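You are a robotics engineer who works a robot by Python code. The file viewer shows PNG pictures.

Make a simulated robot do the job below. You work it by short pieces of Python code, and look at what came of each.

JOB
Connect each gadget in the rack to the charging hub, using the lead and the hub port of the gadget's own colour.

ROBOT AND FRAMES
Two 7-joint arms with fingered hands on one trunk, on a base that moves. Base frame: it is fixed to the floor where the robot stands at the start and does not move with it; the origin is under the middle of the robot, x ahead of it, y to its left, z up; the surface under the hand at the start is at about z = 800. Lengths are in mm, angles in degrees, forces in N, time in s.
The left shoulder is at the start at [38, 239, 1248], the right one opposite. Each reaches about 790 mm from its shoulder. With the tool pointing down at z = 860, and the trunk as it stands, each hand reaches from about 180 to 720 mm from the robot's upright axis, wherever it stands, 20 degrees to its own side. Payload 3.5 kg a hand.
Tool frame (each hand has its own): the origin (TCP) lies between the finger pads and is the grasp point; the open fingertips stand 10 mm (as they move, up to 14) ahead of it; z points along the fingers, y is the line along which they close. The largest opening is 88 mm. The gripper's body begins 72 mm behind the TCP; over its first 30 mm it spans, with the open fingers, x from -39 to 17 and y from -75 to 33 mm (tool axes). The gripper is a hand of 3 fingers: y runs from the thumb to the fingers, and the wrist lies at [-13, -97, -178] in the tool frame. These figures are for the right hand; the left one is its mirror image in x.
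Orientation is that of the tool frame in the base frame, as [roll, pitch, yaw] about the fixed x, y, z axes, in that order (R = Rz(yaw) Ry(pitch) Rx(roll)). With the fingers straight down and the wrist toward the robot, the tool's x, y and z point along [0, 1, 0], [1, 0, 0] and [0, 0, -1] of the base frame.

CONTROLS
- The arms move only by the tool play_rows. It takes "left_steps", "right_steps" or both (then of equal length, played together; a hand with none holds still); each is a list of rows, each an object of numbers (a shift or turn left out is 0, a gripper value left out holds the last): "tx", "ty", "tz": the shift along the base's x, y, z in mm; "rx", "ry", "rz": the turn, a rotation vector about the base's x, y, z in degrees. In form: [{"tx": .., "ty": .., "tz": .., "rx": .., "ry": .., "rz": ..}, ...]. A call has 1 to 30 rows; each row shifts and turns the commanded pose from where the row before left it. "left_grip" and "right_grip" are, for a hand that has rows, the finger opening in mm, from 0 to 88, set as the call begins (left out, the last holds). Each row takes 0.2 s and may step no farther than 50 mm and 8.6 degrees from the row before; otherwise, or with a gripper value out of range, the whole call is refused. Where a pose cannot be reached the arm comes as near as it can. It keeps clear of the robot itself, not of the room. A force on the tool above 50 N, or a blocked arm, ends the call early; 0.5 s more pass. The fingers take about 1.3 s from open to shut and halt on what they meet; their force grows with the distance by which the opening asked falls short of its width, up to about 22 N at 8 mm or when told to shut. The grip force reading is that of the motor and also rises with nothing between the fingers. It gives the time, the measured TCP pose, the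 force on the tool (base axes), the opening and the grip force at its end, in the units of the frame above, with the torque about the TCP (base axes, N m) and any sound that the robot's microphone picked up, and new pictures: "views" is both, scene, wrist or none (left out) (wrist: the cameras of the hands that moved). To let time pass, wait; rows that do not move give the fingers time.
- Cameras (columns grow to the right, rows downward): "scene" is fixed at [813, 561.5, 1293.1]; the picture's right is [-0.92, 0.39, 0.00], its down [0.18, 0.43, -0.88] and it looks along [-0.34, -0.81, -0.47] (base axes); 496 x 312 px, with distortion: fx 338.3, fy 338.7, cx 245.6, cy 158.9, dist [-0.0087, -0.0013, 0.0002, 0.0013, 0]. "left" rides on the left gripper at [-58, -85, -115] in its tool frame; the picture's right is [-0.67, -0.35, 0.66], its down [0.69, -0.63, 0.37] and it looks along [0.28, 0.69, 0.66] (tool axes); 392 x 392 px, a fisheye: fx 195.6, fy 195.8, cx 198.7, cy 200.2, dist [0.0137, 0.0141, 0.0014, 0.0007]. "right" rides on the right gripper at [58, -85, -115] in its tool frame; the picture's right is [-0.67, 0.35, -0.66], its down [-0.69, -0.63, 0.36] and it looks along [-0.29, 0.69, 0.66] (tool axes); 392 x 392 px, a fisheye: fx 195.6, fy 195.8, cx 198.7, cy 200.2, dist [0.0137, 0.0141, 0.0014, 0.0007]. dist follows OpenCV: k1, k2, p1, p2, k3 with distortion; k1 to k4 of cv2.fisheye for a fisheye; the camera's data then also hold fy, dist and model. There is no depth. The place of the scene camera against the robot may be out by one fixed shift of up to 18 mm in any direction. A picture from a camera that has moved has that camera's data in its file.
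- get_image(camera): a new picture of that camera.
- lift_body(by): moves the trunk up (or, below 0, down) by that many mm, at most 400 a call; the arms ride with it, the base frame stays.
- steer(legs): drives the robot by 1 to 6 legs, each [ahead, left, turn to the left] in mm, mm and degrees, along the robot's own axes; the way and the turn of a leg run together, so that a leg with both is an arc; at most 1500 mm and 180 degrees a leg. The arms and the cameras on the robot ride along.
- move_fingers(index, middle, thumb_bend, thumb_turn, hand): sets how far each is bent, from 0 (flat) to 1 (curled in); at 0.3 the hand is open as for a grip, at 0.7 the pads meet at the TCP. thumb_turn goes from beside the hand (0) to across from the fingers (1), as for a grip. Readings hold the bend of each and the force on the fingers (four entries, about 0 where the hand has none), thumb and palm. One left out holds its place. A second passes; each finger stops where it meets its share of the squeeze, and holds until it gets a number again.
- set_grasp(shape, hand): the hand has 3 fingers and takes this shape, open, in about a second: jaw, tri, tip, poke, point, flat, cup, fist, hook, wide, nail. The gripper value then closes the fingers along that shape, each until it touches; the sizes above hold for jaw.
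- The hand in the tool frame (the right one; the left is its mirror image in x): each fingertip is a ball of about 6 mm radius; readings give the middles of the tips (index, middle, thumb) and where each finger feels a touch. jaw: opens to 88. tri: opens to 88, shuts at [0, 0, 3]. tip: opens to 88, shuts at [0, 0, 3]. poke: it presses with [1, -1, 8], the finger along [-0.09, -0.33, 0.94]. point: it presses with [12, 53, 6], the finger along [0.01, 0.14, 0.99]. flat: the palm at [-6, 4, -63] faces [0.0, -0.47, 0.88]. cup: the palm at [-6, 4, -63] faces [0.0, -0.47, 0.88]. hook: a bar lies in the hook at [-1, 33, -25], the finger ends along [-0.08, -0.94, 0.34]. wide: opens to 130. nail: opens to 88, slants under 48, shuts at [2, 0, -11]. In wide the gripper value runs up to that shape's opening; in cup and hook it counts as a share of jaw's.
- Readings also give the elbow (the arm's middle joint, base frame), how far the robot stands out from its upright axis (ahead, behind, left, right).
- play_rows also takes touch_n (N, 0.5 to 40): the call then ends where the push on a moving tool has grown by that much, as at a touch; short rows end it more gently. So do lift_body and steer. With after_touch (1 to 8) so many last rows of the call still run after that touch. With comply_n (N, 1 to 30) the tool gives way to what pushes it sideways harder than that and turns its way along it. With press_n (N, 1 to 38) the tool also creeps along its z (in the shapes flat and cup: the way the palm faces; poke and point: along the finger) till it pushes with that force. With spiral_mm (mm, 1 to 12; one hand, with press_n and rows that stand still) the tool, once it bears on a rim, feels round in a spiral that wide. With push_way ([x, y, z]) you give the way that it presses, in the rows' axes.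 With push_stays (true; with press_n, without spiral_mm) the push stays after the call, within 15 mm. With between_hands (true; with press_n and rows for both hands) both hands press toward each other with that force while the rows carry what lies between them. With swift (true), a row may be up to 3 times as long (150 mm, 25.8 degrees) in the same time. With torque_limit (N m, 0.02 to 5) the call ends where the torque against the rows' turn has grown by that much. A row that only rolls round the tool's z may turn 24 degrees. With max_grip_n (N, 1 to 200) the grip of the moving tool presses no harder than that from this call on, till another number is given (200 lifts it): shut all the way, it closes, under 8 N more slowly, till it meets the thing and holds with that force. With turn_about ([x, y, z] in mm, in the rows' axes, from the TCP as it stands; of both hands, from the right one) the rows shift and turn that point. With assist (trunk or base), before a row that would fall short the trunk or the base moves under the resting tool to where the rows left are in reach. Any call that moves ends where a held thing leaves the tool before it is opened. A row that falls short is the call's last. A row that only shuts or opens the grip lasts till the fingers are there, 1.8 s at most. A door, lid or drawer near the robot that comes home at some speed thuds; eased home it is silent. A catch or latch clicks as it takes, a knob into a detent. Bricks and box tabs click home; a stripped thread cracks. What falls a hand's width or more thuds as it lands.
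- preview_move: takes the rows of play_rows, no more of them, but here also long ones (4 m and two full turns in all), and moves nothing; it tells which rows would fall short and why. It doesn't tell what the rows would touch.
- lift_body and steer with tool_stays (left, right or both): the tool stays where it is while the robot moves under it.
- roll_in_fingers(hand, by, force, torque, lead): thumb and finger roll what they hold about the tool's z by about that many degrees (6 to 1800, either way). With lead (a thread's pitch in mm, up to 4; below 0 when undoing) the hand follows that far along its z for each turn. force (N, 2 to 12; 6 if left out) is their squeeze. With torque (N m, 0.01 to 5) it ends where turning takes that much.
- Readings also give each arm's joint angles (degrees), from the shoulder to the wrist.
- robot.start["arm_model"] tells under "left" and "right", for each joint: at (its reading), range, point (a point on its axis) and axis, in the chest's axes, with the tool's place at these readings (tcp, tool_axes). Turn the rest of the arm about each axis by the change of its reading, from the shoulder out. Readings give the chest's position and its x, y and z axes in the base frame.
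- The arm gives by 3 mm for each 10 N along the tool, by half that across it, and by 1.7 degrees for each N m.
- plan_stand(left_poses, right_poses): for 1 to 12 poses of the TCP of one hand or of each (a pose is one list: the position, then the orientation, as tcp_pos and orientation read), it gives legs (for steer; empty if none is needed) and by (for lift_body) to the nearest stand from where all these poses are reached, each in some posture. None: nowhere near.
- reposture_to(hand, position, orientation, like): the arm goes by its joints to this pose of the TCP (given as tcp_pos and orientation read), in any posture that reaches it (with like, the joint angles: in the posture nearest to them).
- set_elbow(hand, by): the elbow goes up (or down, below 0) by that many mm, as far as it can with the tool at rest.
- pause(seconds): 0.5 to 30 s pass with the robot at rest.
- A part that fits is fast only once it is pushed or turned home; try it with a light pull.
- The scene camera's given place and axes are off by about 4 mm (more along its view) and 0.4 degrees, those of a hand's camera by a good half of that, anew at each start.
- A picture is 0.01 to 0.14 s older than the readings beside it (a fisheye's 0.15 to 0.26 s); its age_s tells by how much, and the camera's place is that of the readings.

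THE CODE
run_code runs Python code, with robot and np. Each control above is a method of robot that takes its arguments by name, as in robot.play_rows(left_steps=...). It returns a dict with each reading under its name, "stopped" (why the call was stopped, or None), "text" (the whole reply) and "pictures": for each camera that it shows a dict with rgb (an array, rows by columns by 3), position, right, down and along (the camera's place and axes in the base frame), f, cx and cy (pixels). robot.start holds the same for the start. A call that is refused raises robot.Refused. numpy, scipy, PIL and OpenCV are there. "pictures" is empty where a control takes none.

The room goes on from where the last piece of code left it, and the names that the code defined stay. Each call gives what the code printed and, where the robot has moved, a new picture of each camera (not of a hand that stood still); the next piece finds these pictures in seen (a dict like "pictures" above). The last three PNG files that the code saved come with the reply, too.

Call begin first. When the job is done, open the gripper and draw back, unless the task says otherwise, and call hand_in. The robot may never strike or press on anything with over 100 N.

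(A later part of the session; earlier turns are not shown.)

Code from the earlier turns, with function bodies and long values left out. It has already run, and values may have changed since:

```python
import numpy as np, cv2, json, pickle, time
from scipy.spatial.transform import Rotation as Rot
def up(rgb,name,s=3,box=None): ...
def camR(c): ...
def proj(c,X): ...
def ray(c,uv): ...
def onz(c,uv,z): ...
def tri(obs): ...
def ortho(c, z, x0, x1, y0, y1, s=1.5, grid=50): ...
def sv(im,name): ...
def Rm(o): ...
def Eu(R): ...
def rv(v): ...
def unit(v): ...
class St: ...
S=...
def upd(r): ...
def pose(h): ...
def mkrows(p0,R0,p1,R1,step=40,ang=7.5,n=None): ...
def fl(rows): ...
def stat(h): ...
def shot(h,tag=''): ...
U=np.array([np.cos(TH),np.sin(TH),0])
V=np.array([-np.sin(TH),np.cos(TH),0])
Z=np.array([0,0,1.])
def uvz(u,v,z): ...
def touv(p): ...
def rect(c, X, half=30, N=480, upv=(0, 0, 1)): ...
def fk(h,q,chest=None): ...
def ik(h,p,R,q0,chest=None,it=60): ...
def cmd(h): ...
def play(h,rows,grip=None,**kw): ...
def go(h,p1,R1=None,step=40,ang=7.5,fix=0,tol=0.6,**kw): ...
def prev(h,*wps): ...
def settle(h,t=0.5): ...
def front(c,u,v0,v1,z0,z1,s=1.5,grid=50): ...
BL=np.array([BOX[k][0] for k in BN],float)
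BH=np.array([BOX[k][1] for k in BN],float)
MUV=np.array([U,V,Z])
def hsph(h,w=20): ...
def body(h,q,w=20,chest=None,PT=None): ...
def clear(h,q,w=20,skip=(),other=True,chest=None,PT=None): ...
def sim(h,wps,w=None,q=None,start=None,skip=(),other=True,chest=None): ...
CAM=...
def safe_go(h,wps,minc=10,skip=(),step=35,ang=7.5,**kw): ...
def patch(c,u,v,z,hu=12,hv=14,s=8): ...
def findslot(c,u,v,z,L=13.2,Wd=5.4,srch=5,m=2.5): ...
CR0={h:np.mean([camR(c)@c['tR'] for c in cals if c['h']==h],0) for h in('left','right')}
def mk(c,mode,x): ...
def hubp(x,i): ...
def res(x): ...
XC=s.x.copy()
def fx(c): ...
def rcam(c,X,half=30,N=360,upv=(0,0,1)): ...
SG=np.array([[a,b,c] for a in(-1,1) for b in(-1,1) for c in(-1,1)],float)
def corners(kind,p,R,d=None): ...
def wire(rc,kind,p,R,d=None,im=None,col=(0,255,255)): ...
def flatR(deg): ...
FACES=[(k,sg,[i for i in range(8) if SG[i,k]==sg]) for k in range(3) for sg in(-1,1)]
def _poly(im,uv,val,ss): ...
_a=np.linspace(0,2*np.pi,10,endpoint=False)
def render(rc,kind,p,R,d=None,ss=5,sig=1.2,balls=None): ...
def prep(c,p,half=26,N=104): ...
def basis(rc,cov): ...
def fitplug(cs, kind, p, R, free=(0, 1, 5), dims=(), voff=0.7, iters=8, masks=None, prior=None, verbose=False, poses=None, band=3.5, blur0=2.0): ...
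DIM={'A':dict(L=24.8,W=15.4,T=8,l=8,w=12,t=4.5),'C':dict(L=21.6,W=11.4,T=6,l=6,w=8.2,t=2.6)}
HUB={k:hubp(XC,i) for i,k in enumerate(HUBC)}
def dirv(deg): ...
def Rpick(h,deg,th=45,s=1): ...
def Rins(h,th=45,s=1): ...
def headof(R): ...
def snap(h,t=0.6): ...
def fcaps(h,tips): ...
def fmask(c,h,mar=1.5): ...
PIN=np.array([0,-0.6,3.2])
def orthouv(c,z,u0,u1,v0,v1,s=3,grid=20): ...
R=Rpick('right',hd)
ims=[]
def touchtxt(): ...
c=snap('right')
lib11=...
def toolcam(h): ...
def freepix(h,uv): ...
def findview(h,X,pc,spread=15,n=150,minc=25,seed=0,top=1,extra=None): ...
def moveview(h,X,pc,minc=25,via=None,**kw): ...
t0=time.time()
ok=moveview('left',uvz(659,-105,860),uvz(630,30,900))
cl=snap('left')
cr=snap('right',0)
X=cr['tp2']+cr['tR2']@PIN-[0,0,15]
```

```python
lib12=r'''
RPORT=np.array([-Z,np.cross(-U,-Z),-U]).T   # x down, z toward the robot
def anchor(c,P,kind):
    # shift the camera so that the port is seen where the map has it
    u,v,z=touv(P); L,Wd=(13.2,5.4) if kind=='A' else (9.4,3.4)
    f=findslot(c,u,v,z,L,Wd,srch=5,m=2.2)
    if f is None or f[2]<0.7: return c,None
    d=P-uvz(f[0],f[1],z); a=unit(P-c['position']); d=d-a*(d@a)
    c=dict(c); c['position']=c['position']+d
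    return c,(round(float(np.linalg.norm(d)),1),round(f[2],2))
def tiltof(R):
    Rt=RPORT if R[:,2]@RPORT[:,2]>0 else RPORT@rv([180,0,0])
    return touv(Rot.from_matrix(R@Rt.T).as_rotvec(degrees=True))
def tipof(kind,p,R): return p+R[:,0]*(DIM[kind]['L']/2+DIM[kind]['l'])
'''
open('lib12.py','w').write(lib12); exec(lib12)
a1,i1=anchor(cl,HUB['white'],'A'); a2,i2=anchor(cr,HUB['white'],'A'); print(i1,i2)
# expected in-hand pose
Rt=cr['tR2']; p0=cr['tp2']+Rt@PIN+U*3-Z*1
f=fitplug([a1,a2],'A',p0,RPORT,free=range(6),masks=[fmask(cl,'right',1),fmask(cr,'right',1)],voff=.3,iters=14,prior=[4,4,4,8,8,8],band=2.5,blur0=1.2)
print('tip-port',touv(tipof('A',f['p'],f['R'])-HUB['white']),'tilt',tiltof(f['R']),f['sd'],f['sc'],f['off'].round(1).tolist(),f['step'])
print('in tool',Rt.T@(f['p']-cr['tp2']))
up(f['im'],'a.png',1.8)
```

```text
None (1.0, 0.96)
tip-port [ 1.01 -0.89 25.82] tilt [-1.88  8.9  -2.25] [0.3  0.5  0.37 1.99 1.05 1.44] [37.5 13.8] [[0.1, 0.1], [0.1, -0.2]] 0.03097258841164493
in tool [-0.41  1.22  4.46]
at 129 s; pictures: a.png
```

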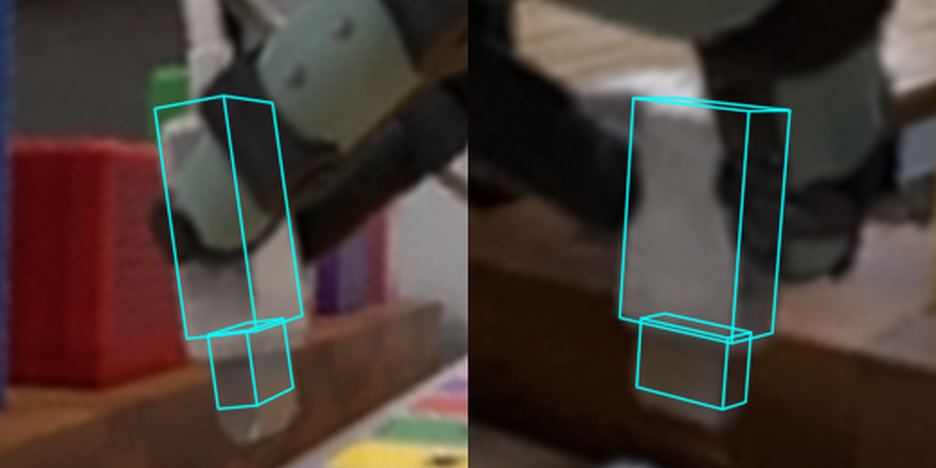

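```python
lib13=r'''
SLOT={'A':(13.2,5.4),'C':(9.4,3.4)}
def slotmatch(c,P,kind,srch=4.5,mask=None,rim=False,yaw=0):
    half=16;N=128; rc=rcam(c,P,half,N,(0.01,0.02,1)); ppm=N/2/half; L,Wd=SLOT[kind]
    uv0=proj(c,P)
    if np.hypot(uv0[0]-c['cx'],uv0[1]-c['cy'])>205 or uv0.min()<8 or uv0.max()>384: return None
    eu,ev=dirv(yaw),dirv(yaw+90)
    def cov(l,w):
        im=np.zeros((N*4,N*4),np.uint8); _poly(im,proj(rc,np.array([P+a*ev*l/2+b*eu*w/2 for a in(-1,1) for b in(-1,1)])),255,4)
        return cv2.GaussianBlur(cv2.resize(im,(N,N),interpolation=cv2.INTER_AREA).astype(np.float32)/255,(0,0),0.5*rc['D']/195*ppm)
    T=cov(L,Wd); Wn=cov(L+6,Wd+6)>.3
    T=(cov(L+1.4,Wd+1.4)-cov(L-.2,Wd-.2)) if rim else -T
    I=rc['rgb'].astype(np.float32).max(2); m=int(srch*ppm)
    Tt=T[m:-m,m:-m]; Wt=Wn[m:-m,m:-m].astype(np.float32)
    M=cv2.matchTemplate(I,Tt,cv2.TM_CCOEFF_NORMED,mask=Wt); M=np.nan_to_num(M,nan=-1,posinf=-1,neginf=-1)
    i,j=np.unravel_index(M.argmax(),M.shape)
    if i in(0,M.shape[0]-1) or j in(0,M.shape[1]-1): return None
    di=(M[i-1,j]-M[i+1,j])/(2*(M[i-1,j]-2*M[i,j]+M[i+1,j])); dj=(M[i,j-1]-M[i,j+1])/(2*(M[i,j-1]-2*M[i,j]+M[i,j+1]))
    d=(i+di-m)/ppm*rc['down']+(j+dj-m)/ppm*rc['right']
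    return d,float(M[i,j])
def anchor(c,P,kind,rim=False,thr=.72):
    f=slotmatch(c,P,kind,rim=rim)
    if f is None or f[1]<thr: return c,(None if f is None else ('low',round(f[1],2)))
    c=dict(c); c['position']=c['position']-f[0]
    return c,(round(float(np.linalg.norm(f[0])),1),round(f[1],2))
def render(rc,kind,p,R,d=None,ss=5,sig=1.2,balls=None):
    d=d or DIM[kind]; N=rc['rgb'].shape[0]; im=np.zeros((N*ss,N*ss),np.uint8)
    B,M=corners(kind,p,R,d); e=(rc['position']-p)@R; ch=d['ch']
    rel=np.vstack([np.c_[np.full(10,-d['L']/2),2.9*np.cos(_a),2.9*np.sin(_a)],np.c_[np.full(10,-d['L']/2-9),2.*np.cos(_a),2.*np.sin(_a)]])@R.T+p
    M2=M.copy(); M2[4:]-=R[:,0]*ch
    tp=np.vstack([M2[4:],M[4:]-(SG[4:]*[0,.45*ch,.45*ch])@R.T])
    def box(Bx,base):
        uv=proj(rc,Bx); cen=Bx.mean(0); ee=(rc['position']-cen)@R; hs=np.abs((Bx[0]-cen)@R)
        for k,sg,idx in FACES:
            if sg*ee[k]>hs[k]: _poly(im,uv[idx],base+k,ss)
    parts=[lambda:_poly(im,proj(rc,rel),7,ss),lambda:box(B,1),lambda:box(M2,4),lambda:_poly(im,proj(rc,tp),4,ss)]
    if e[0]<-d['L']/2: order=(3,2,1,0)
    elif e[0]>d['L']/2+d['l']: order=(0,1,2,3)
    elif e[0]>d['L']/2: order=(0,1,3,2)
    else: order=(0,3,2,1)
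    for o in order: parts[o]()
    out=[]
    for k in range(1,8):
        m=cv2.resize((im==k).astype(np.uint8)*255,(N,N),interpolation=cv2.INTER_AREA).astype(np.float32)/255
        out.append(cv2.GaussianBlur(m,(0,0),sig))
    return np.stack(out,-1)
DIM={'A':dict(L=24.8,W=15.4,T=8,l=10,w=12,t=4.5,ch=2),'C':dict(L=21.6,W=11.4,T=6,l=7,w=8.2,t=2.6,ch=1.5)}
'''
open('lib13.py','w').write(lib13); exec(lib13)
a1,i1=anchor(cl,HUB['white'],'A'); a2,i2=anchor(cr,HUB['white'],'A'); print(i1,i2)
f=fitplug([a1,a2],'A',f['p']-Z*1,f['R'],free=range(6),masks=[fmask(cl,'right',1),fmask(cr,'right',1)],voff=.3,iters=12,prior=[4,4,4,8,8,8],band=2.5,blur0=0.8)
print('tip-port',touv(tipof('A',f['p'],f['R'])-HUB['white']),'tilt',tiltof(f['R']),f['sd'],f['sc'],f['off'].round(1).tolist(),f['step'])
print('in tool',Rt.T@(f['p']-cr['tp2']))
up(f['im'],'a.png',1.8)
```

```text
(2.3, 0.96) (1.0, 0.97)
tip-port [ 0.16 -0.87 24.11] tilt [ 0.1   9.83 -3.29] [0.26 0.41 0.33 1.46 0.74 1.  ] [32.4 10.8] [[0.0, 0.1], [0.0, -0.0]] 0.016827944688980877
in tool [-0.42  0.49  4.17]
at 129 s; pictures: a.png
```

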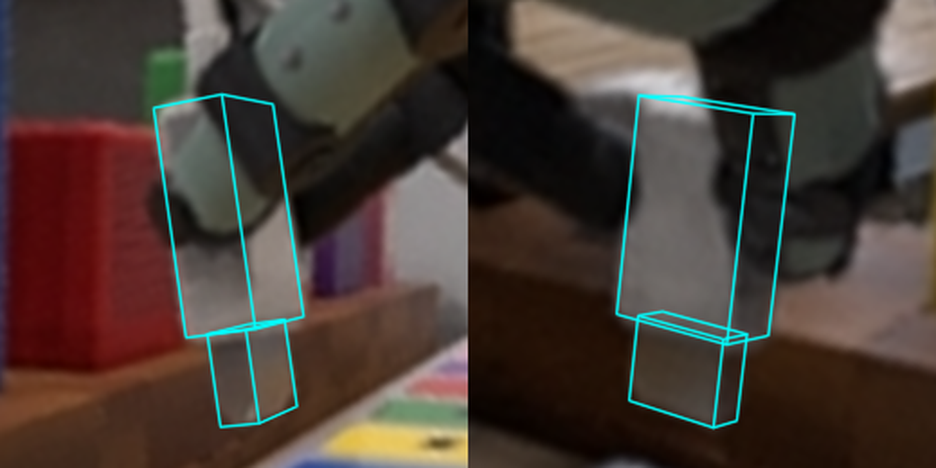

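```python
lib14=r'''
def other(h): return 'left' if h=='right' else 'right'
def align(h,kind,P,f,hover,rot=1.0,step=6,minc=3):
    tip=tipof(kind,f['p'],f['R']); w=-(tiltof(f['R'])@MUV)*rot; dR=rv(w)
    pm,Rm_=f['hand']; pc,Rc=cmd(h)
    pn=P+Z*hover+dR@(pm-tip); p1=pc+(pn-pm); R1=dR@Rc
    q,e,wst=sim(h,[(pn,dR@Rm_)],skip=('tipI','tipT','f1','th1'))
    if wst[0]<minc or e>3: print('NOT DONE',wst,e); return False
    r=play(h,mkrows(pc,Rc,p1,R1,step,3)+[{'tx':0}])
    if r['stopped']: print(r['stopped'])
    return True
def measure(h,kind,P,inh,rim=False,show=True,iters=10,prior=(3,3,3,6,6,6),blur0=0.8,own=True,extra=()):
    o=other(h); co=snap(o); ch=snap(h,0); info=[]; cs=[]
    for c in ((co,ch) if own else (co,)):
        a,i=anchor(c,P,kind,rim); cs.append(a); info.append(i)
    pm,Rt=ch['tp2'],ch['tR2']
    if own: pm=pm+cs[1]['position']-ch['position']
    ms=[]
    for c in cs:
        c['poses']=dict(c['poses']); c['poses'][h]=(pm,Rt); ms.append(fmask(c,h,1))
    f=fitplug(cs,kind,pm+Rt@inh[0],Rt@inh[1],free=range(6),masks=ms,voff=[.25 if (i and i[0]!='low') else 1.0 for i in info],iters=iters,prior=prior,band=2.5,blur0=blur0)
    f['hand']=(pm,Rt); f['inh']=(Rt.T@(f['p']-pm),Rt.T@f['R']); f['cs']=cs; f['e']=touv(tipof(kind,f['p'],f['R'])-P); f['tilt']=tiltof(f['R'])
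    print('tip-port',f['e'],'tilt',f['tilt'].round(1),'anch',info,'sd',f['sd'].round(1),'sc',f['sc'],'inh',f['inh'][0].round(1))
    if show:
        X=(tipof(kind,f['p'],f['R'])+P)/2+Z*8
        ims=[]
        for c,of in zip(cs,f['off']):
            rc=rcam(c,X,27,330); im=wire(rc,kind,f['p'],f['R']); uv=proj(rc,P); cv2.drawMarker(im,(int(uv[0]),int(uv[1])),(255,0,255),0,7); ims.append(im)
        f['im2']=np.hstack(ims); sv(f['im2'],'m.png')
    return f
'''
open('lib14.py','w').write(lib14); exec(lib14)
pm=cr['tp2']+a2['position']-cr['position']; f['hand']=(pm,Rt); inh=(Rt.T@(f['p']-pm),Rt.T@f['R'])
align('right','A',HUB['white'],f,6); stat('right')
f=measure('right','A',HUB['white'],inh)
```

```text
right p [661.7   8.6 864.3] o [-179.4   54.4 -166.2] F [-0.7 -1.  -0.7] w 12.9 g 9.8 q [ 54  44 -79  82  -5  -7  12] el [ 406 -326 1118] stop None
tip-port [-0.63  0.73  6.38] tilt [-3.2  0.4  0.5] anch [(2.3, 0.95), (0.4, 0.95)] sd [0.3 0.4 0.3 1.9 0.9 1.4] sc [45.1 20. ] inh [-0.6  0.5  5.5]
at 132 s; pictures: scene, right, m.png
```

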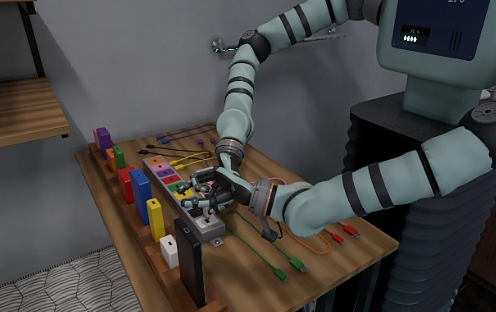

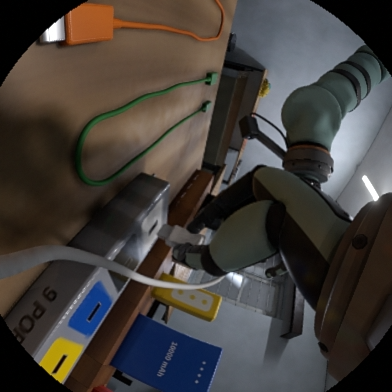

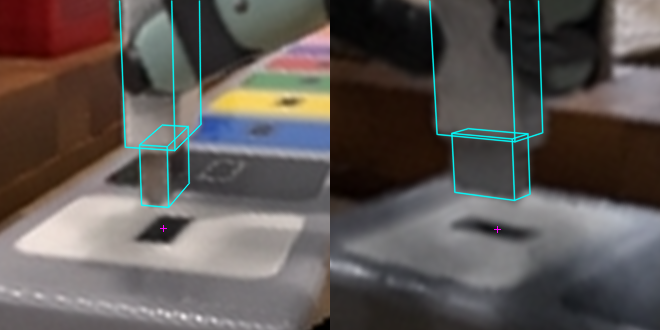

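```python
align('right','A',HUB['white'],f,3,rot=0.4)
f=measure('right','A',HUB['white'],f['inh'])
e=f['e']; d=-(U*e[0]+V*e[1])
z0=cmd('right')[0][2]; h0=e[2]
play('right',[dict(tx=d[0],ty=d[1])])
for i in range(8):
    r=play('right',[dict(tz=-1.0),{'tx':0},{'tx':0}]); F=touv(r['right_ft_force'])
    print(i,round(h0-i-1,1),touv(r['right_tcp_pos']),F.round(1),r['right_finger forces'][0],r['stopped'],r.get('sound'))
    if F[2]>3.5: break
f=measure('right','A',HUB['white'],f['inh'])
```

```text
tip-port [-0.19 -1.52  3.53] tilt [-3.5 -0.5 -0.6] anch [(2.3, 0.9), (1.3, 0.97)] sd [0.3 0.4 0.3 2.2 1.  1.6] sc [46.1 29.1] inh [-0.6  0.5  4.9]
0 2.5 [ 654.94 -104.7   858.6 ] [-0.4  0.3 -0.5] 9.8 None None
1 1.5 [ 655.33 -104.77  858.1 ] [-0.1 -0.3  0.7] 8.5 None None
2 0.5 [ 655.24 -103.54  856.  ] [-0.5  0.3  0.9] 8.5 None None
3 -0.5 [ 654.88 -103.27  855.5 ] [ 0.  -0.4  2. ] 8.9 None None
4 -1.5 [ 655.68 -103.92  852.7 ] [-0.6 -0.7  1.2] 19.5 None None
5 -2.5 [ 655.18 -104.44  853.1 ] [-0.6 -3.3  1.6] 16.7 None None
6 -3.5 [ 654.83 -105.3   854.5 ] [-1.1 -2.2  3.7] 19.1 None None
tip-port [ 0.07  0.22 -3.14] tilt [-0.9 -2.1 -2.4] anch [('low', 0.67), ('low', 0.62)] sd [0.7 0.9 0.8 2.6 1.  2. ] sc [43.5 32.8] inh [-0.2  0.2  5. ]
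at 140 s; pictures: scene, right, m.png
```

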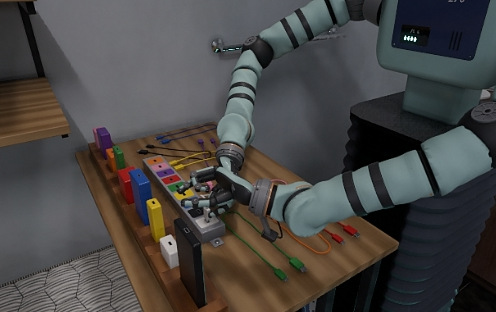

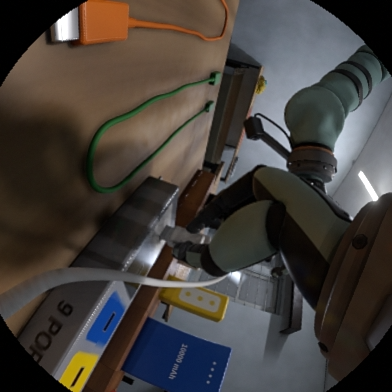

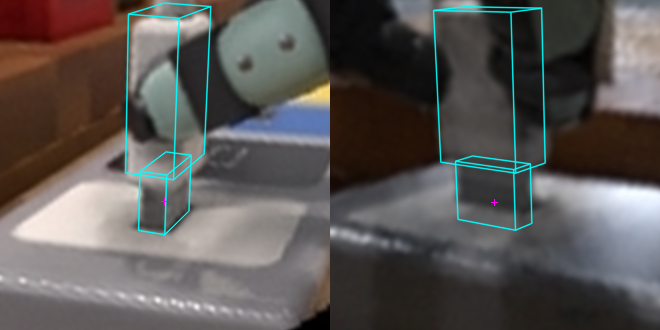

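```python
F=touv(S.r['right_ft_force'])
for i in range(14):
    d=(U*F[0]+V*F[1])*0.12
    r=play('right',[dict(tx=d[0],ty=d[1],tz=-1.0),{'tx':0},{'tx':0}]); F=touv(r['right_ft_force'])
    snd=[l for l in r['text'].split('\n') if 'sound' in l or 'click' in l or 'heard' in l]
    print(i,round(-4.5-i,1),touv(r['right_tcp_pos']),F.round(1),r['right_finger forces'][0],r['right_width'],r['stopped'],snd)
    if F[2]>11: break
co=snap('left'); ch=snap('right',0)
sv(np.hstack([rect(c,HUB['white']+Z*14,27,400) for c in(co,ch)]),'a.png')
```

```text
0 -4.5 [ 654.97 -105.12  854.1 ] [ 0.5 -2.4  5.5] 19.0 12.2 None []
1 -5.5 [ 653.27 -105.53  852.1 ] [-0.7 -2.4  5.4] 19.6 12.2 None []
2 -6.5 [ 653.58 -105.49  851.8 ] [-2.  -2.6  7.2] 19.6 12.2 None []
3 -7.5 [ 653.1  -105.91  851.2 ] [-0.4 -1.9  6.5] 20.2 12.2 None []
4 -8.5 [ 652.73 -105.74  850.6 ] [-1.1 -2.5  7.9] 19.3 12.0 None []
5 -9.5 [ 652.35 -106.18  848.8 ] [-0.8 -1.9 10.3] 19.0 12.0 None []
6 -10.5 [ 652.   -106.43  848.4 ] [-1.5 -2.6 10.5] 19.4 12.0 None []
7 -11.5 [ 653.07 -106.72  847.6 ] [-0.7 -1.1  8. ] 19.5 11.9 None []
8 -12.5 [ 652.56 -106.73  847.3 ] [-1.4 -1.5  9.1] 19.5 11.9 None []
9 -13.5 [ 654.27 -106.82  846.8 ] [-1.  -0.7  9.3] 20.0 11.9 None ['heard: snap']
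10 -14.5 [ 652.84 -106.27  844.6 ] [-1.1 -0.3 10.2] 19.9 11.6 None []
11 -15.5 [ 653.15 -106.22  844.3 ] [-1.5 -1.4 11.5] 20.0 11.6 None []
at 149 s; pictures: scene, right, a.png
```

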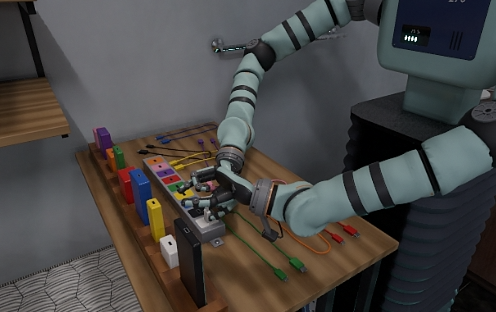

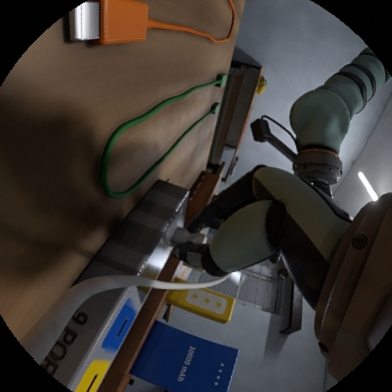

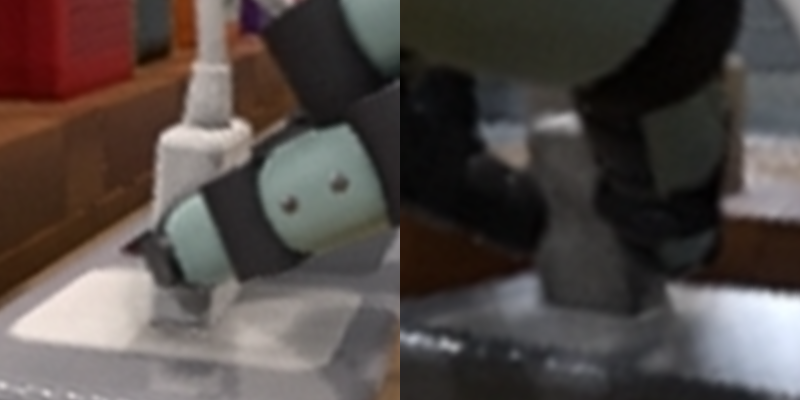

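```python
for i in range(7):
    r=play('right',[dict(tz=1.0),{'tx':0},{'tx':0}]); F=touv(r['right_ft_force']); print(i,touv(r['right_tcp_pos']),F.round(1))
    if F[2]<-2: break
play('right',[dict(tz=-1.0),{'tx':0}])
r=play('right',[{'tx':0}]*4,grip=26); stat('right')
p,R=cmd('right'); r=go('right',p-U*30+Z*18,step=8); stat('right')
co=snap('left')
sv(np.hstack([rect(co,HUB['white']+Z*14,27,400),rect(co,HUB['white']+Z*40-U*50,120,400)]),'a.png')
```

```text
0 [ 654.36 -105.11  845.7 ] [-0.4 -1.  10.1]
1 [ 654.11 -105.37  846.2 ] [0.9 0.4 8.3]
2 [ 653.25 -106.24  845.4 ] [ 0.3 -0.1  6. ]
3 [ 653.12 -106.42  845.5 ] [ 0.6 -0.2  5.6]
4 [ 653.02 -106.4   845.9 ] [1.1 0.2 3.3]
5 [ 653.15 -106.22  846.1 ] [1.3 0.2 3.5]
6 [ 653.13 -107.54  847.9 ] [ 2.7  2.5 -0.1]
right p [661.8   6.9 847. ] o [ 177.9   54.7 -169. ] F [-1.   0.2  1. ] w 25.3 g 0.0 q [ 49  42 -75  78  -8  -4   9] el [ 398 -326 1094] stop None
right p [632.6   0.7 864.3] o [ 178.1   54.7 -168.9] F [ 0.9 -0.4 -0.7] w 25.6 g 0.0 q [ 48  47 -75  90  -6 -11  11] el [ 391 -349 1105] stop None
at 158 s; pictures: scene, right, a.png
```

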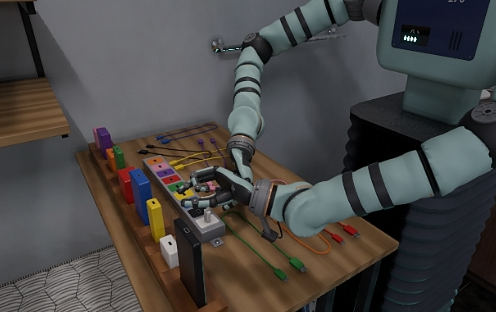

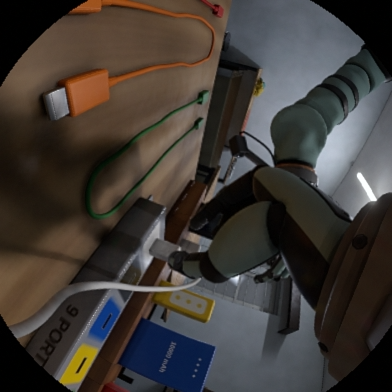

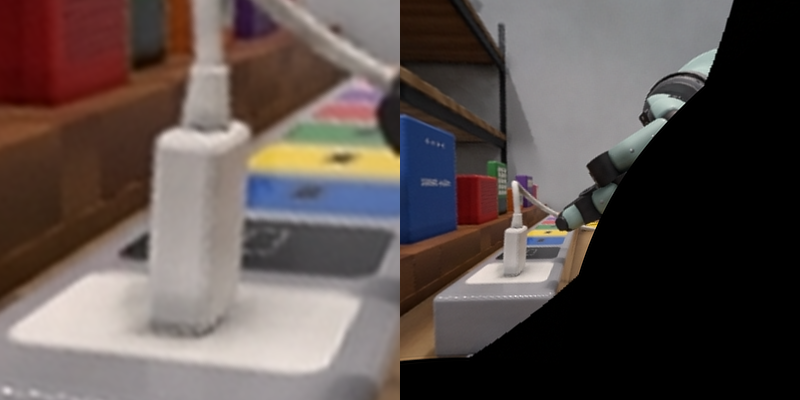

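```python
p,R=cmd('left'); print(safe_go('left',[(p+V*60+Z*60-U*60,R),(uvz(540,150,1030),Rm([180,0,100]))],minc=20))
p,R=cmd('right'); print(safe_go('right',[(p-U*30+Z*70,R),(uvz(470,-80,930),Rpick('right',95))],minc=20))
c1=snap('right'); c0=snap('left',0)
sv(orthouv(c1,805,330,720,-330,140,2,50),'a.png')
```

```text
True
True
at 168 s; pictures: scene, right, left, a.png
```

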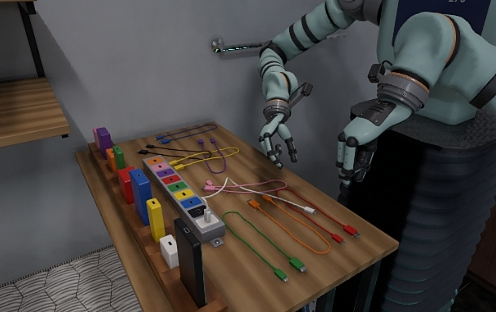

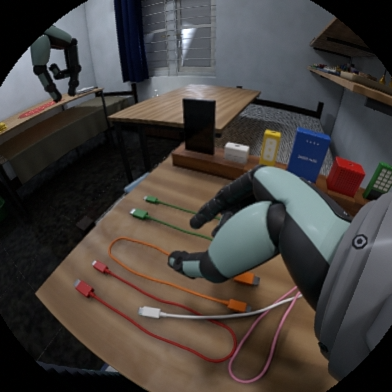

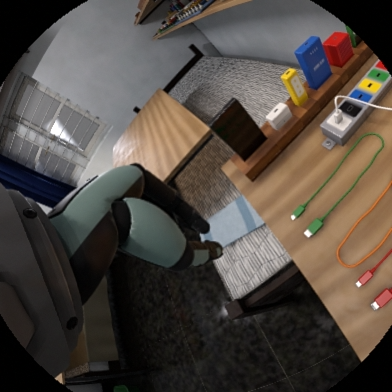

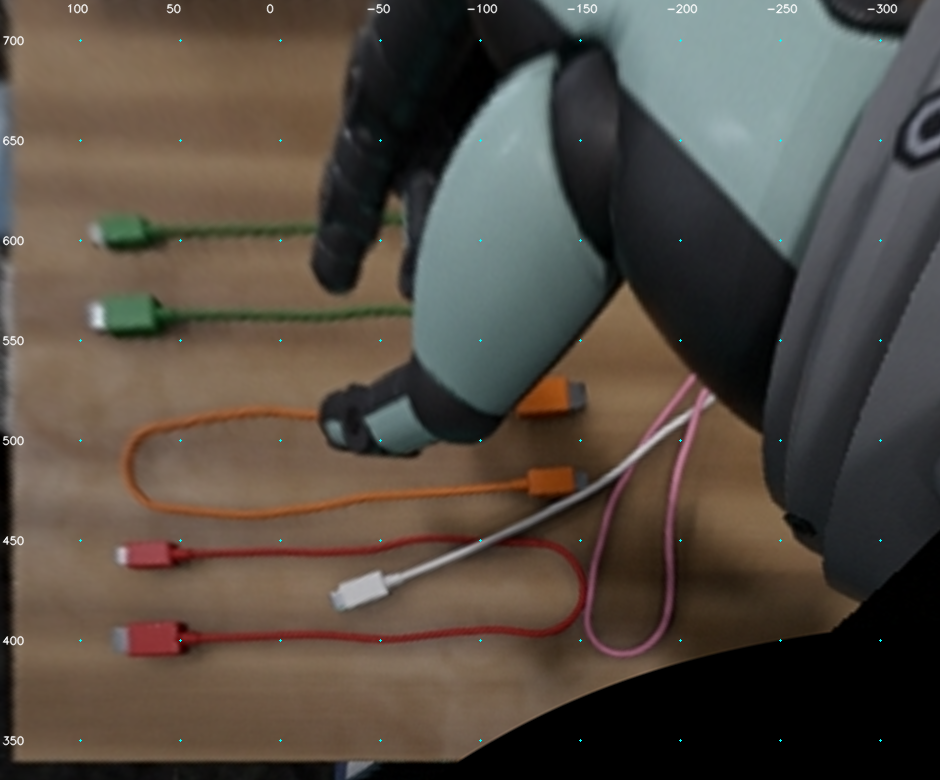

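```python
print(safe_go('right',[(uvz(560,-300,920),Rm([180,0,110]))],minc=20))
c2=snap('right')
old=fx(S.shots[2])
up(S.shots[-1]['rgb'],'b.png',2.5)
sv(np.hstack([orthouv(old,805,330,700,-330,-60,2,50),orthouv(c2,805,330,700,-330,-60,2,50)]),'a.png')
```

```text
True
at 170 s; pictures: scene, right, b.png, a.png
```

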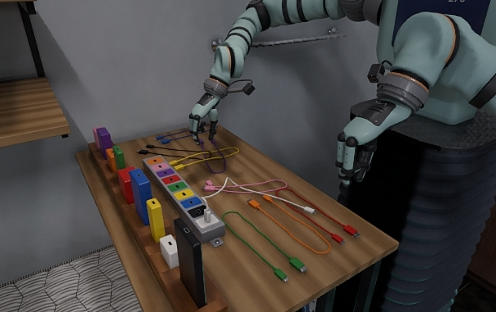

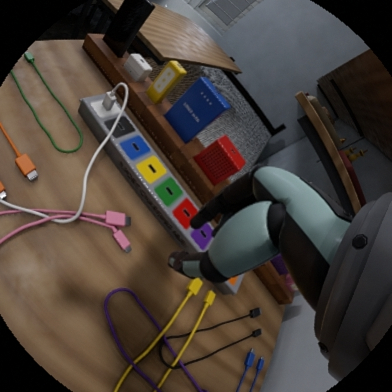

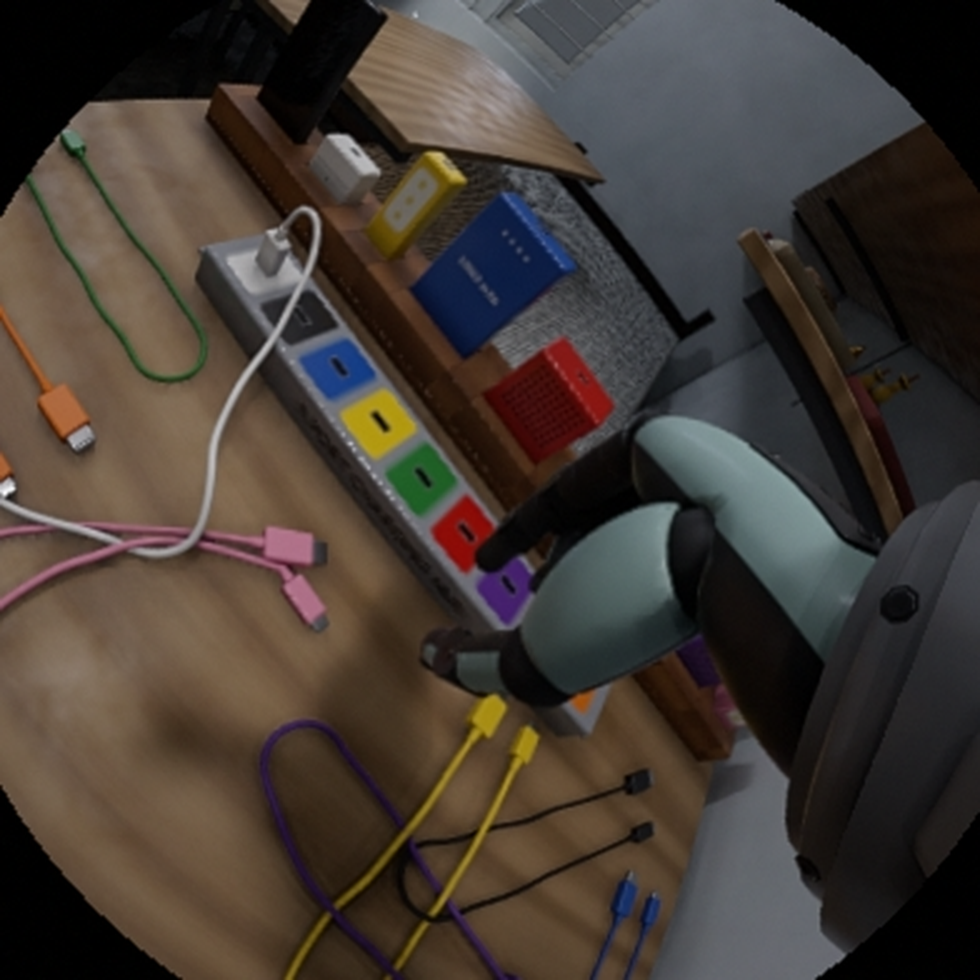

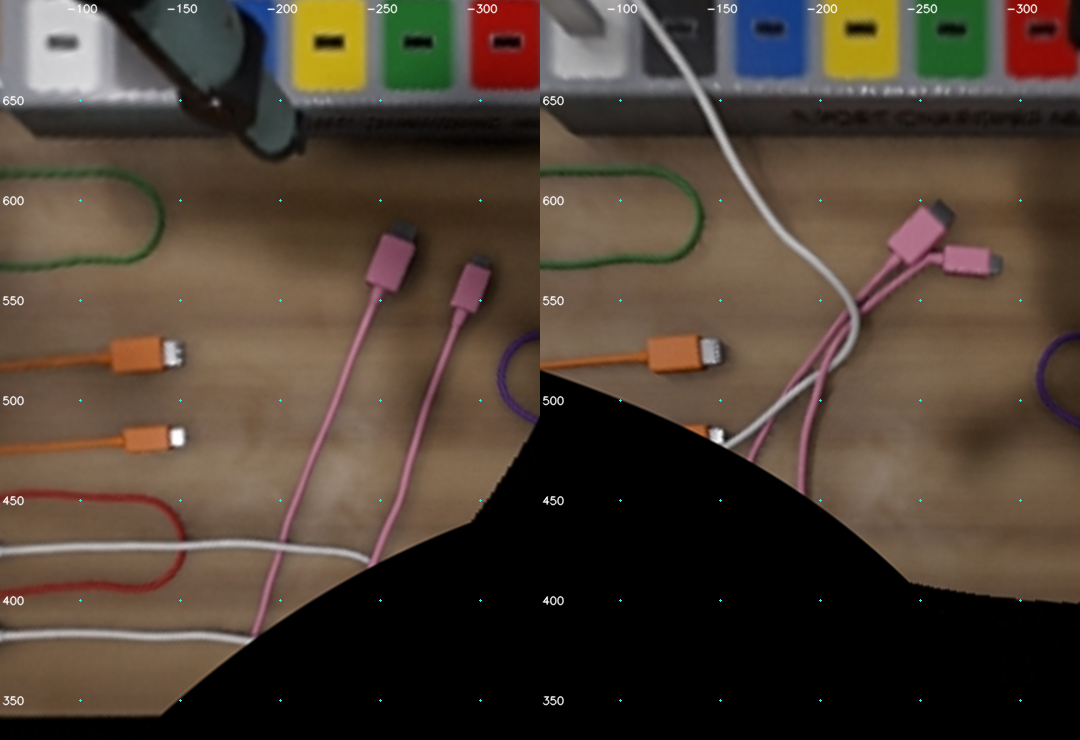

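```python
R=Rpick('right',0)
print(safe_go('right',[(uvz(500,-260,930),R)],minc=20)); c3=snap('right')
print(safe_go('right',[(uvz(470,-230,860),R)],minc=20)); c4=snap('right'); stat('right')
sv(np.hstack([orthouv(c,804,380,600,-300,-130,3,20) for c in(c3,c4)]),'a.png')
```

```text
True
True
right p [ 504.6 -148.4  861.1] o [-179.7  -45.     9.2] F [-0.3 -0.8 -0.4] w 25.6 g 0.0 q [  -4   11  -31  114  -14 -108  167] el [ 139 -266  945] stop None
at 176 s; pictures: scene, right, a.png
```

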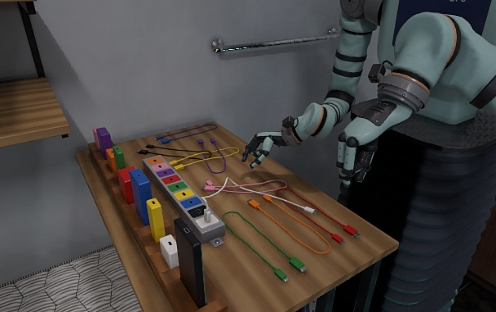

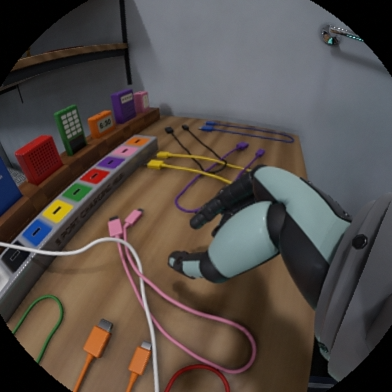

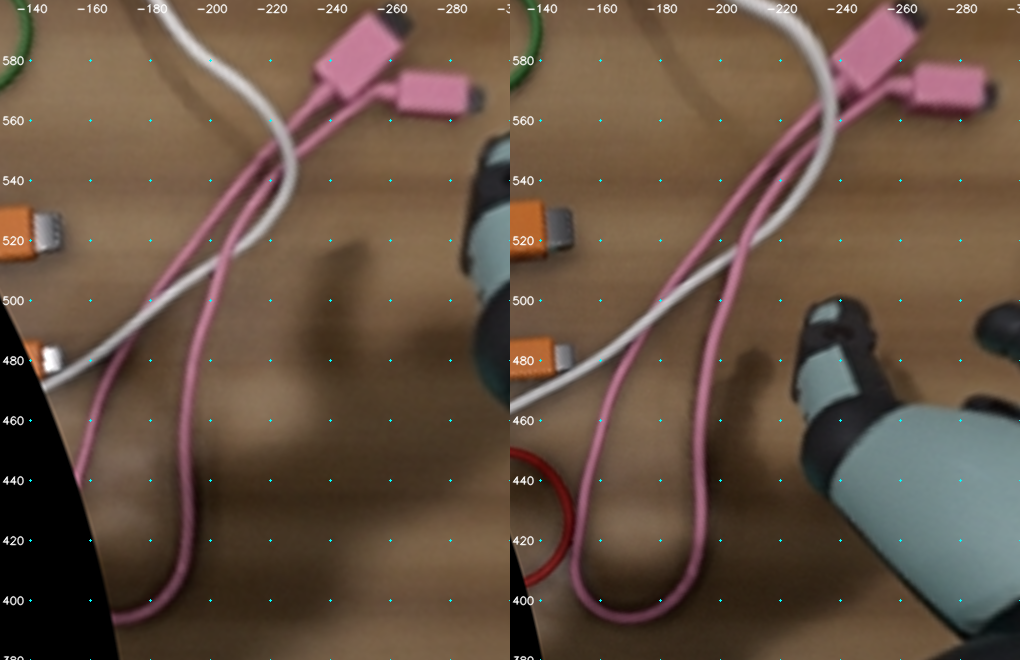

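```python
R=Rpick('right',5)
play('right',[{'tx':0}]*3,grip=13)
tgt=uvz(484,-195,825)-R@PIN
go('right',tgt,R,step=15,fix=2,tol=1.2); stat('right')
r=play('right',[dict(tz=-2)]*12,touch_n=3); stat('right'); print(touchtxt())
r=play('right',[{'tx':0}]*4,grip=0,max_grip_n=14); stat('right'); print(r['right_fingertips'],r['right_finger forces'],touchtxt())
r=play('right',[dict(tz=5)]*5); stat('right'); print(r['right_finger forces'])
c=snap('right'); sv(rect(c,c['tp2'],60,420),'a.png')
```

```text
right p [ 509.1 -110.6  825.2] o [-179.9  -45.    14.9] F [0.1 0.3 0.2] w 13.1 g 0.1 q [  -1   11  -36  106  -16 -101  169] el [ 155 -259  943] stop None
right p [ 510.3 -111.7  810.5] o [-179.8  -45.    14.8] F [-0.2  0.9  1.9] w 13.2 g 0.0 q [ -1  11 -36 102 -18 -98 171] el [ 153 -260  946] stop stopped in row 10 (right hand): the force on the tool changed by as much as was asked; the commanded pose now lies on the row's line, as far along as the tool got
['right_touch: [-, -, [-4.6, -15.2, 10.2]]']
right p [ 508.9 -110.4  809.4] o [-179.9  -45.    14.9] F [0.5 1.1 2.4] w 0.1 g 14.1 q [ -1  11 -36 102 -18 -98 171] el [ 153 -260  946] stop None
[[0.6, 3.8, 3.8], [-6.7, -2.6, -41.6], [0.5, -3.3, 3.6]] [0.1, 0.0, 0.0, 0.0, 2.1, 0.0] ['right_touch: [-, -, [-3.2, -4.9, 8.2]]']
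right p [ 508.4 -110.7  834.2] o [-179.9  -45.    14.9] F [0.9 0.4 0.2] w 0.1 g 5.4 q [  -2   10  -35  107  -17 -101  167] el [ 151 -257  944] stop None
[0.1, 0.0, 0.1, 0.0, 0.1, 0.0]
at 186 s; pictures: scene, right, a.png
```

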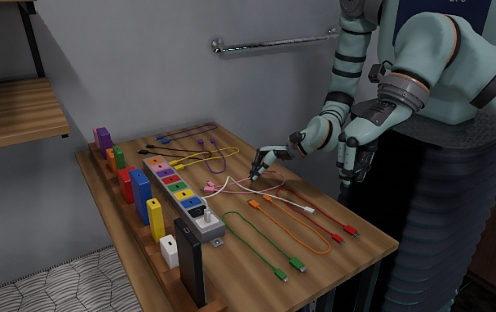

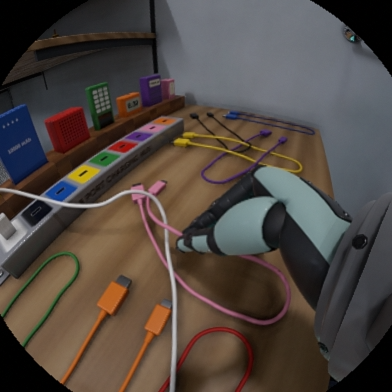

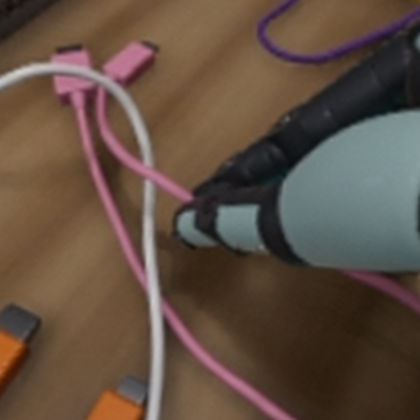

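```python
R=Rm([180,0,185])
print(safe_go('right',[(uvz(480,-195,880),Rpick('right',5)),(uvz(475,-195,890),Rm([180,0,100])),(uvz(470,-195,860),R)],minc=15)); stat('right')
r=upd(robot.set_grasp(shape='nail',hand='right')); r=play('right',[{'tx':0}]*7,grip=16); print(r['right_fingertips'])
c=snap('right')
sv(orthouv(c,803,380,600,-300,-130,3,20),'a.png')
```

```text
True
right p [ 495.3 -112.5  860. ] o [ 179.6   -0.1 -175.3] F [-1.   0.1  0.4] w 0.1 g 6.3 q [ 38  62 -58 102 109 -55 -39] el [ 344 -420 1129] stop None
[[1.9, 14.0, -11.0], [-6.9, -3.2, -39.5], [3.4, -14.3, -11.7]]
at 197 s; pictures: scene, right, a.png
```

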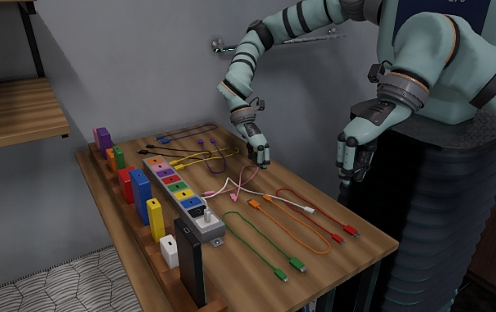

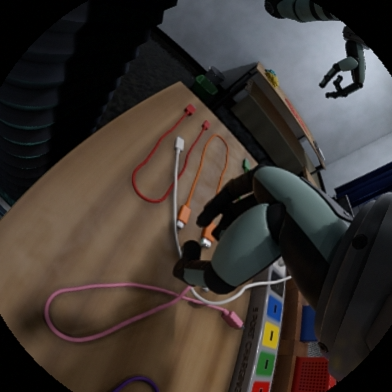

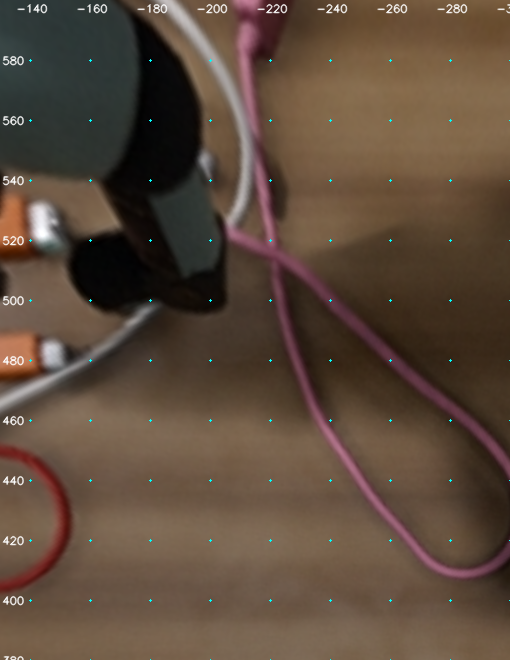

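```python
print(safe_go('right',[(uvz(520,-330,900),Rm([180,0,130]))],minc=15)); c1=snap('right')
print(safe_go('right',[(uvz(560,-330,880),Rm([180,0,100]))],minc=15)); c2=snap('right')
sv(np.hstack([orthouv(c,804,380,650,-330,-100,3,20) for c in(c1,c2)]),'a.png')
```

```text
True
True
at 202 s; pictures: scene, right, a.png
```

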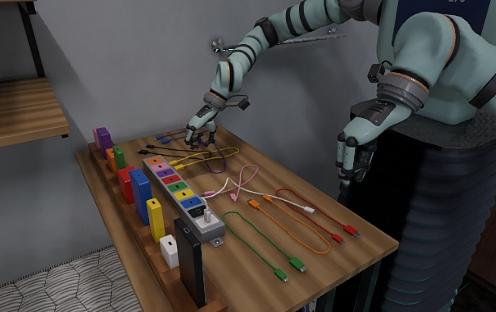

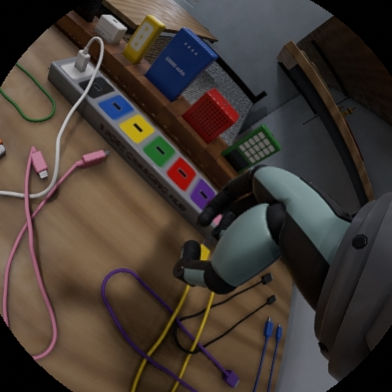

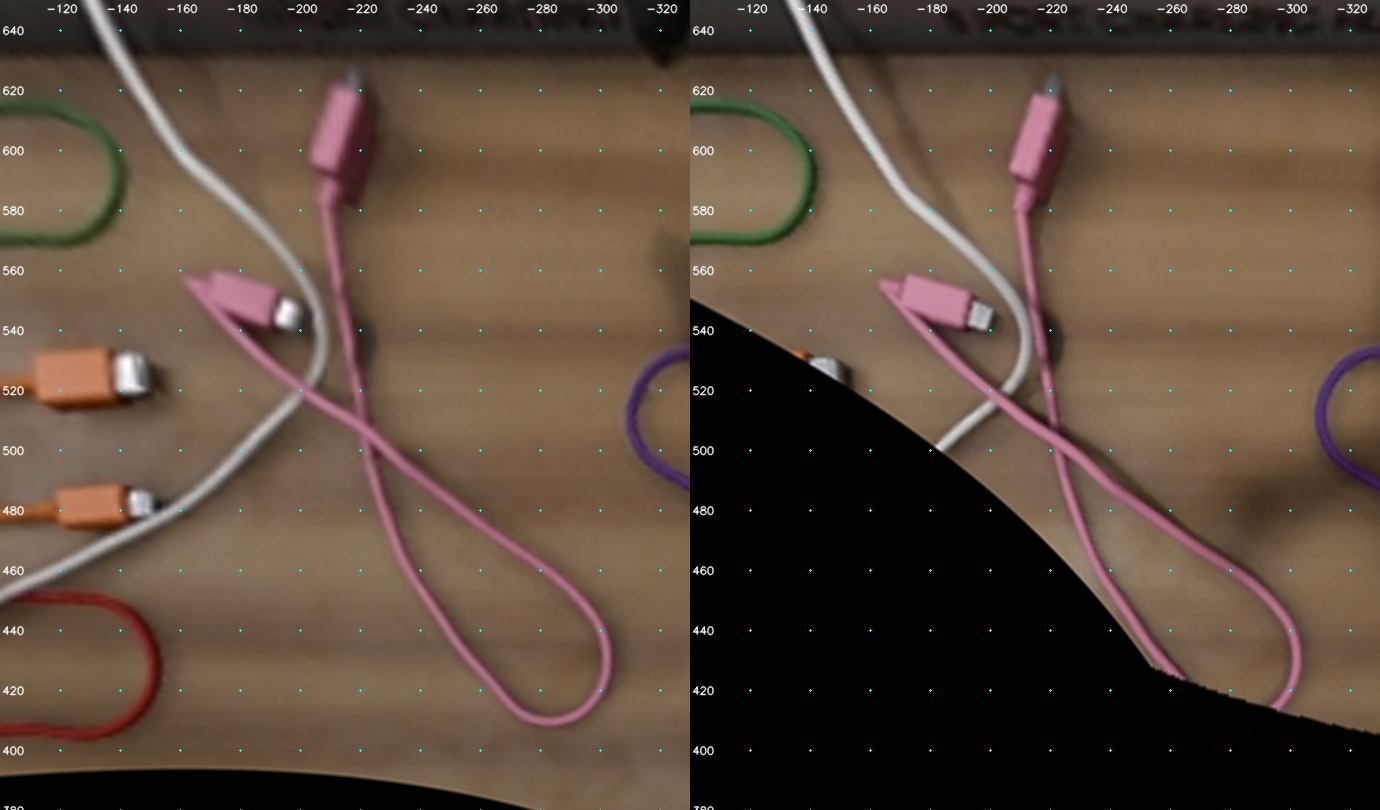

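```python
r=upd(robot.set_grasp(shape='tip',hand='right')); r=play('right',[{'tx':0}]*7,grip=20)
print(safe_go('right',[(uvz(570,-440,870),Rm([180,0,100]))],minc=15)); c1=snap('right'); stat('right')
print(safe_go('right',[(uvz(550,-520,860),Rm([180,0,80]))],minc=15)); c2=snap('right'); stat('right')
sv(np.hstack([orthouv(c,804,390,680,-560,-300,3,20) for c in(c1,c2)]),'a.png')
```

```text
True
right p [ 633.  -337.8  868.6] o [179.7  -0.3  99.8] F [-1.1  0.5 -0.4] w 19.0 g 0.0 q [ 27  74 -47  90  65 -39  44] el [ 294 -471 1163] stop None
True
right p [ 627.6 -418.7  858.5] o [-180.    -0.4   79.9] F [0.7 0.6 0.1] w 19.0 g 0.1 q [ 21  76 -42  85  58 -42  63] el [ 278 -482 1165] stop None
at 209 s; pictures: scene, right, a.png
```

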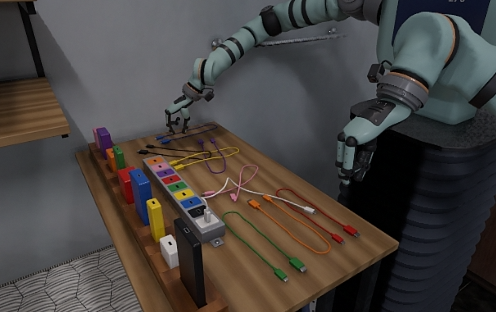

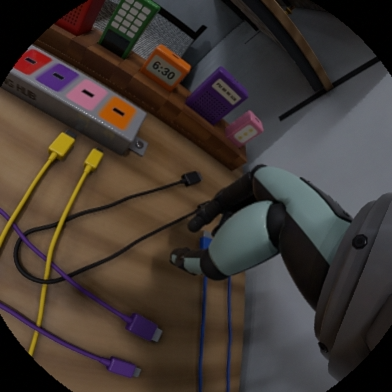

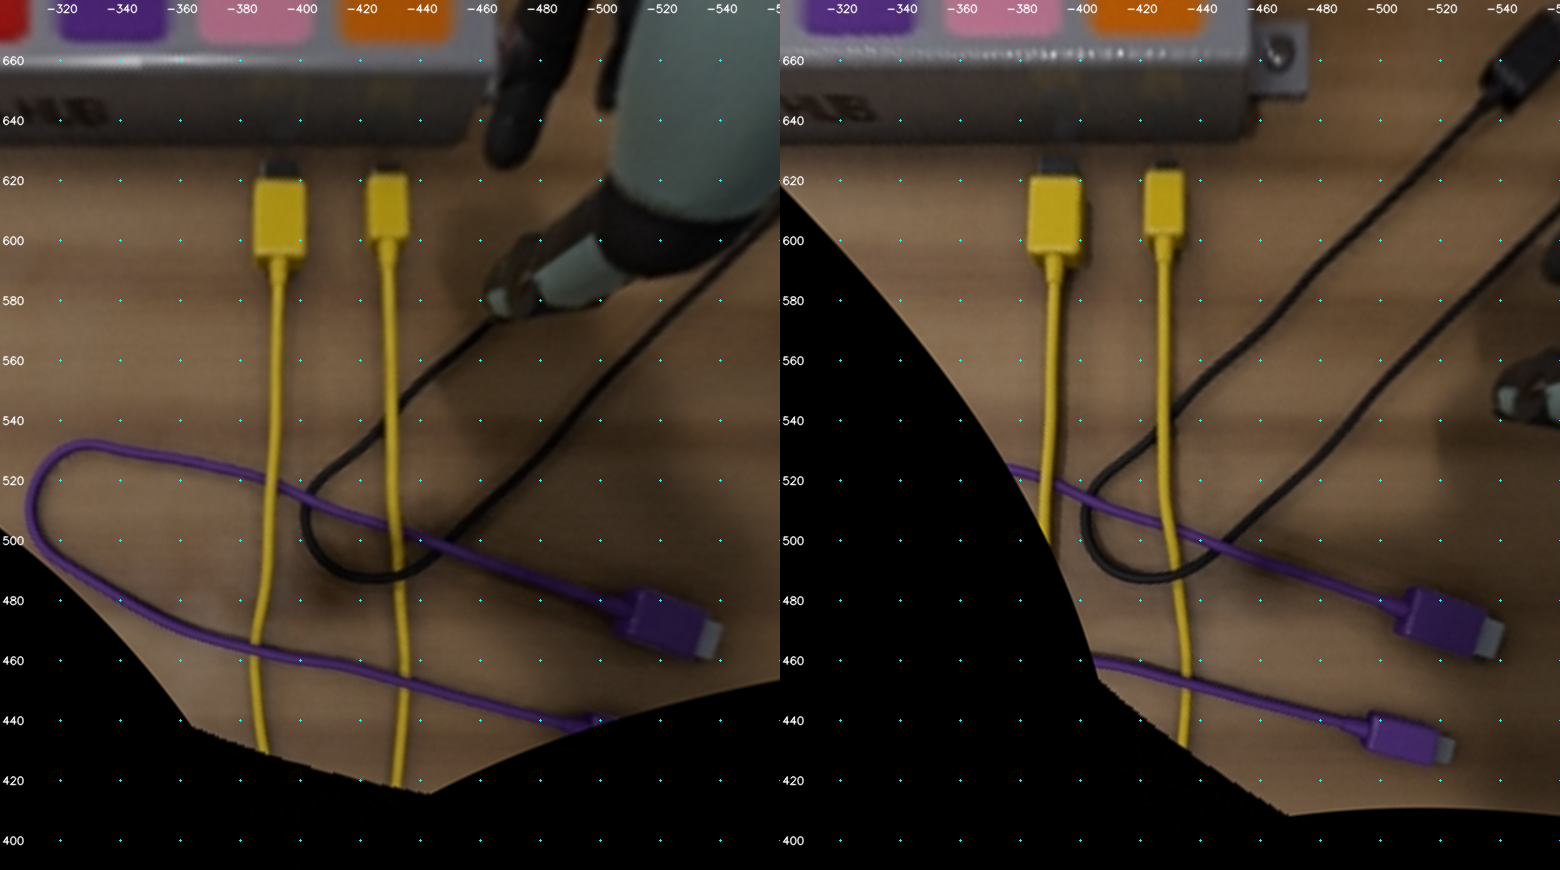

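```python
def gam(im,g=.55): return (255*(im/255.)**g).astype(np.uint8)
sv(np.hstack([gam(patch(c,505,-425,804,32,36,8)) for c in(c1,c2)]),'a.png')
```

```text
at 209 s; pictures: a.png
```

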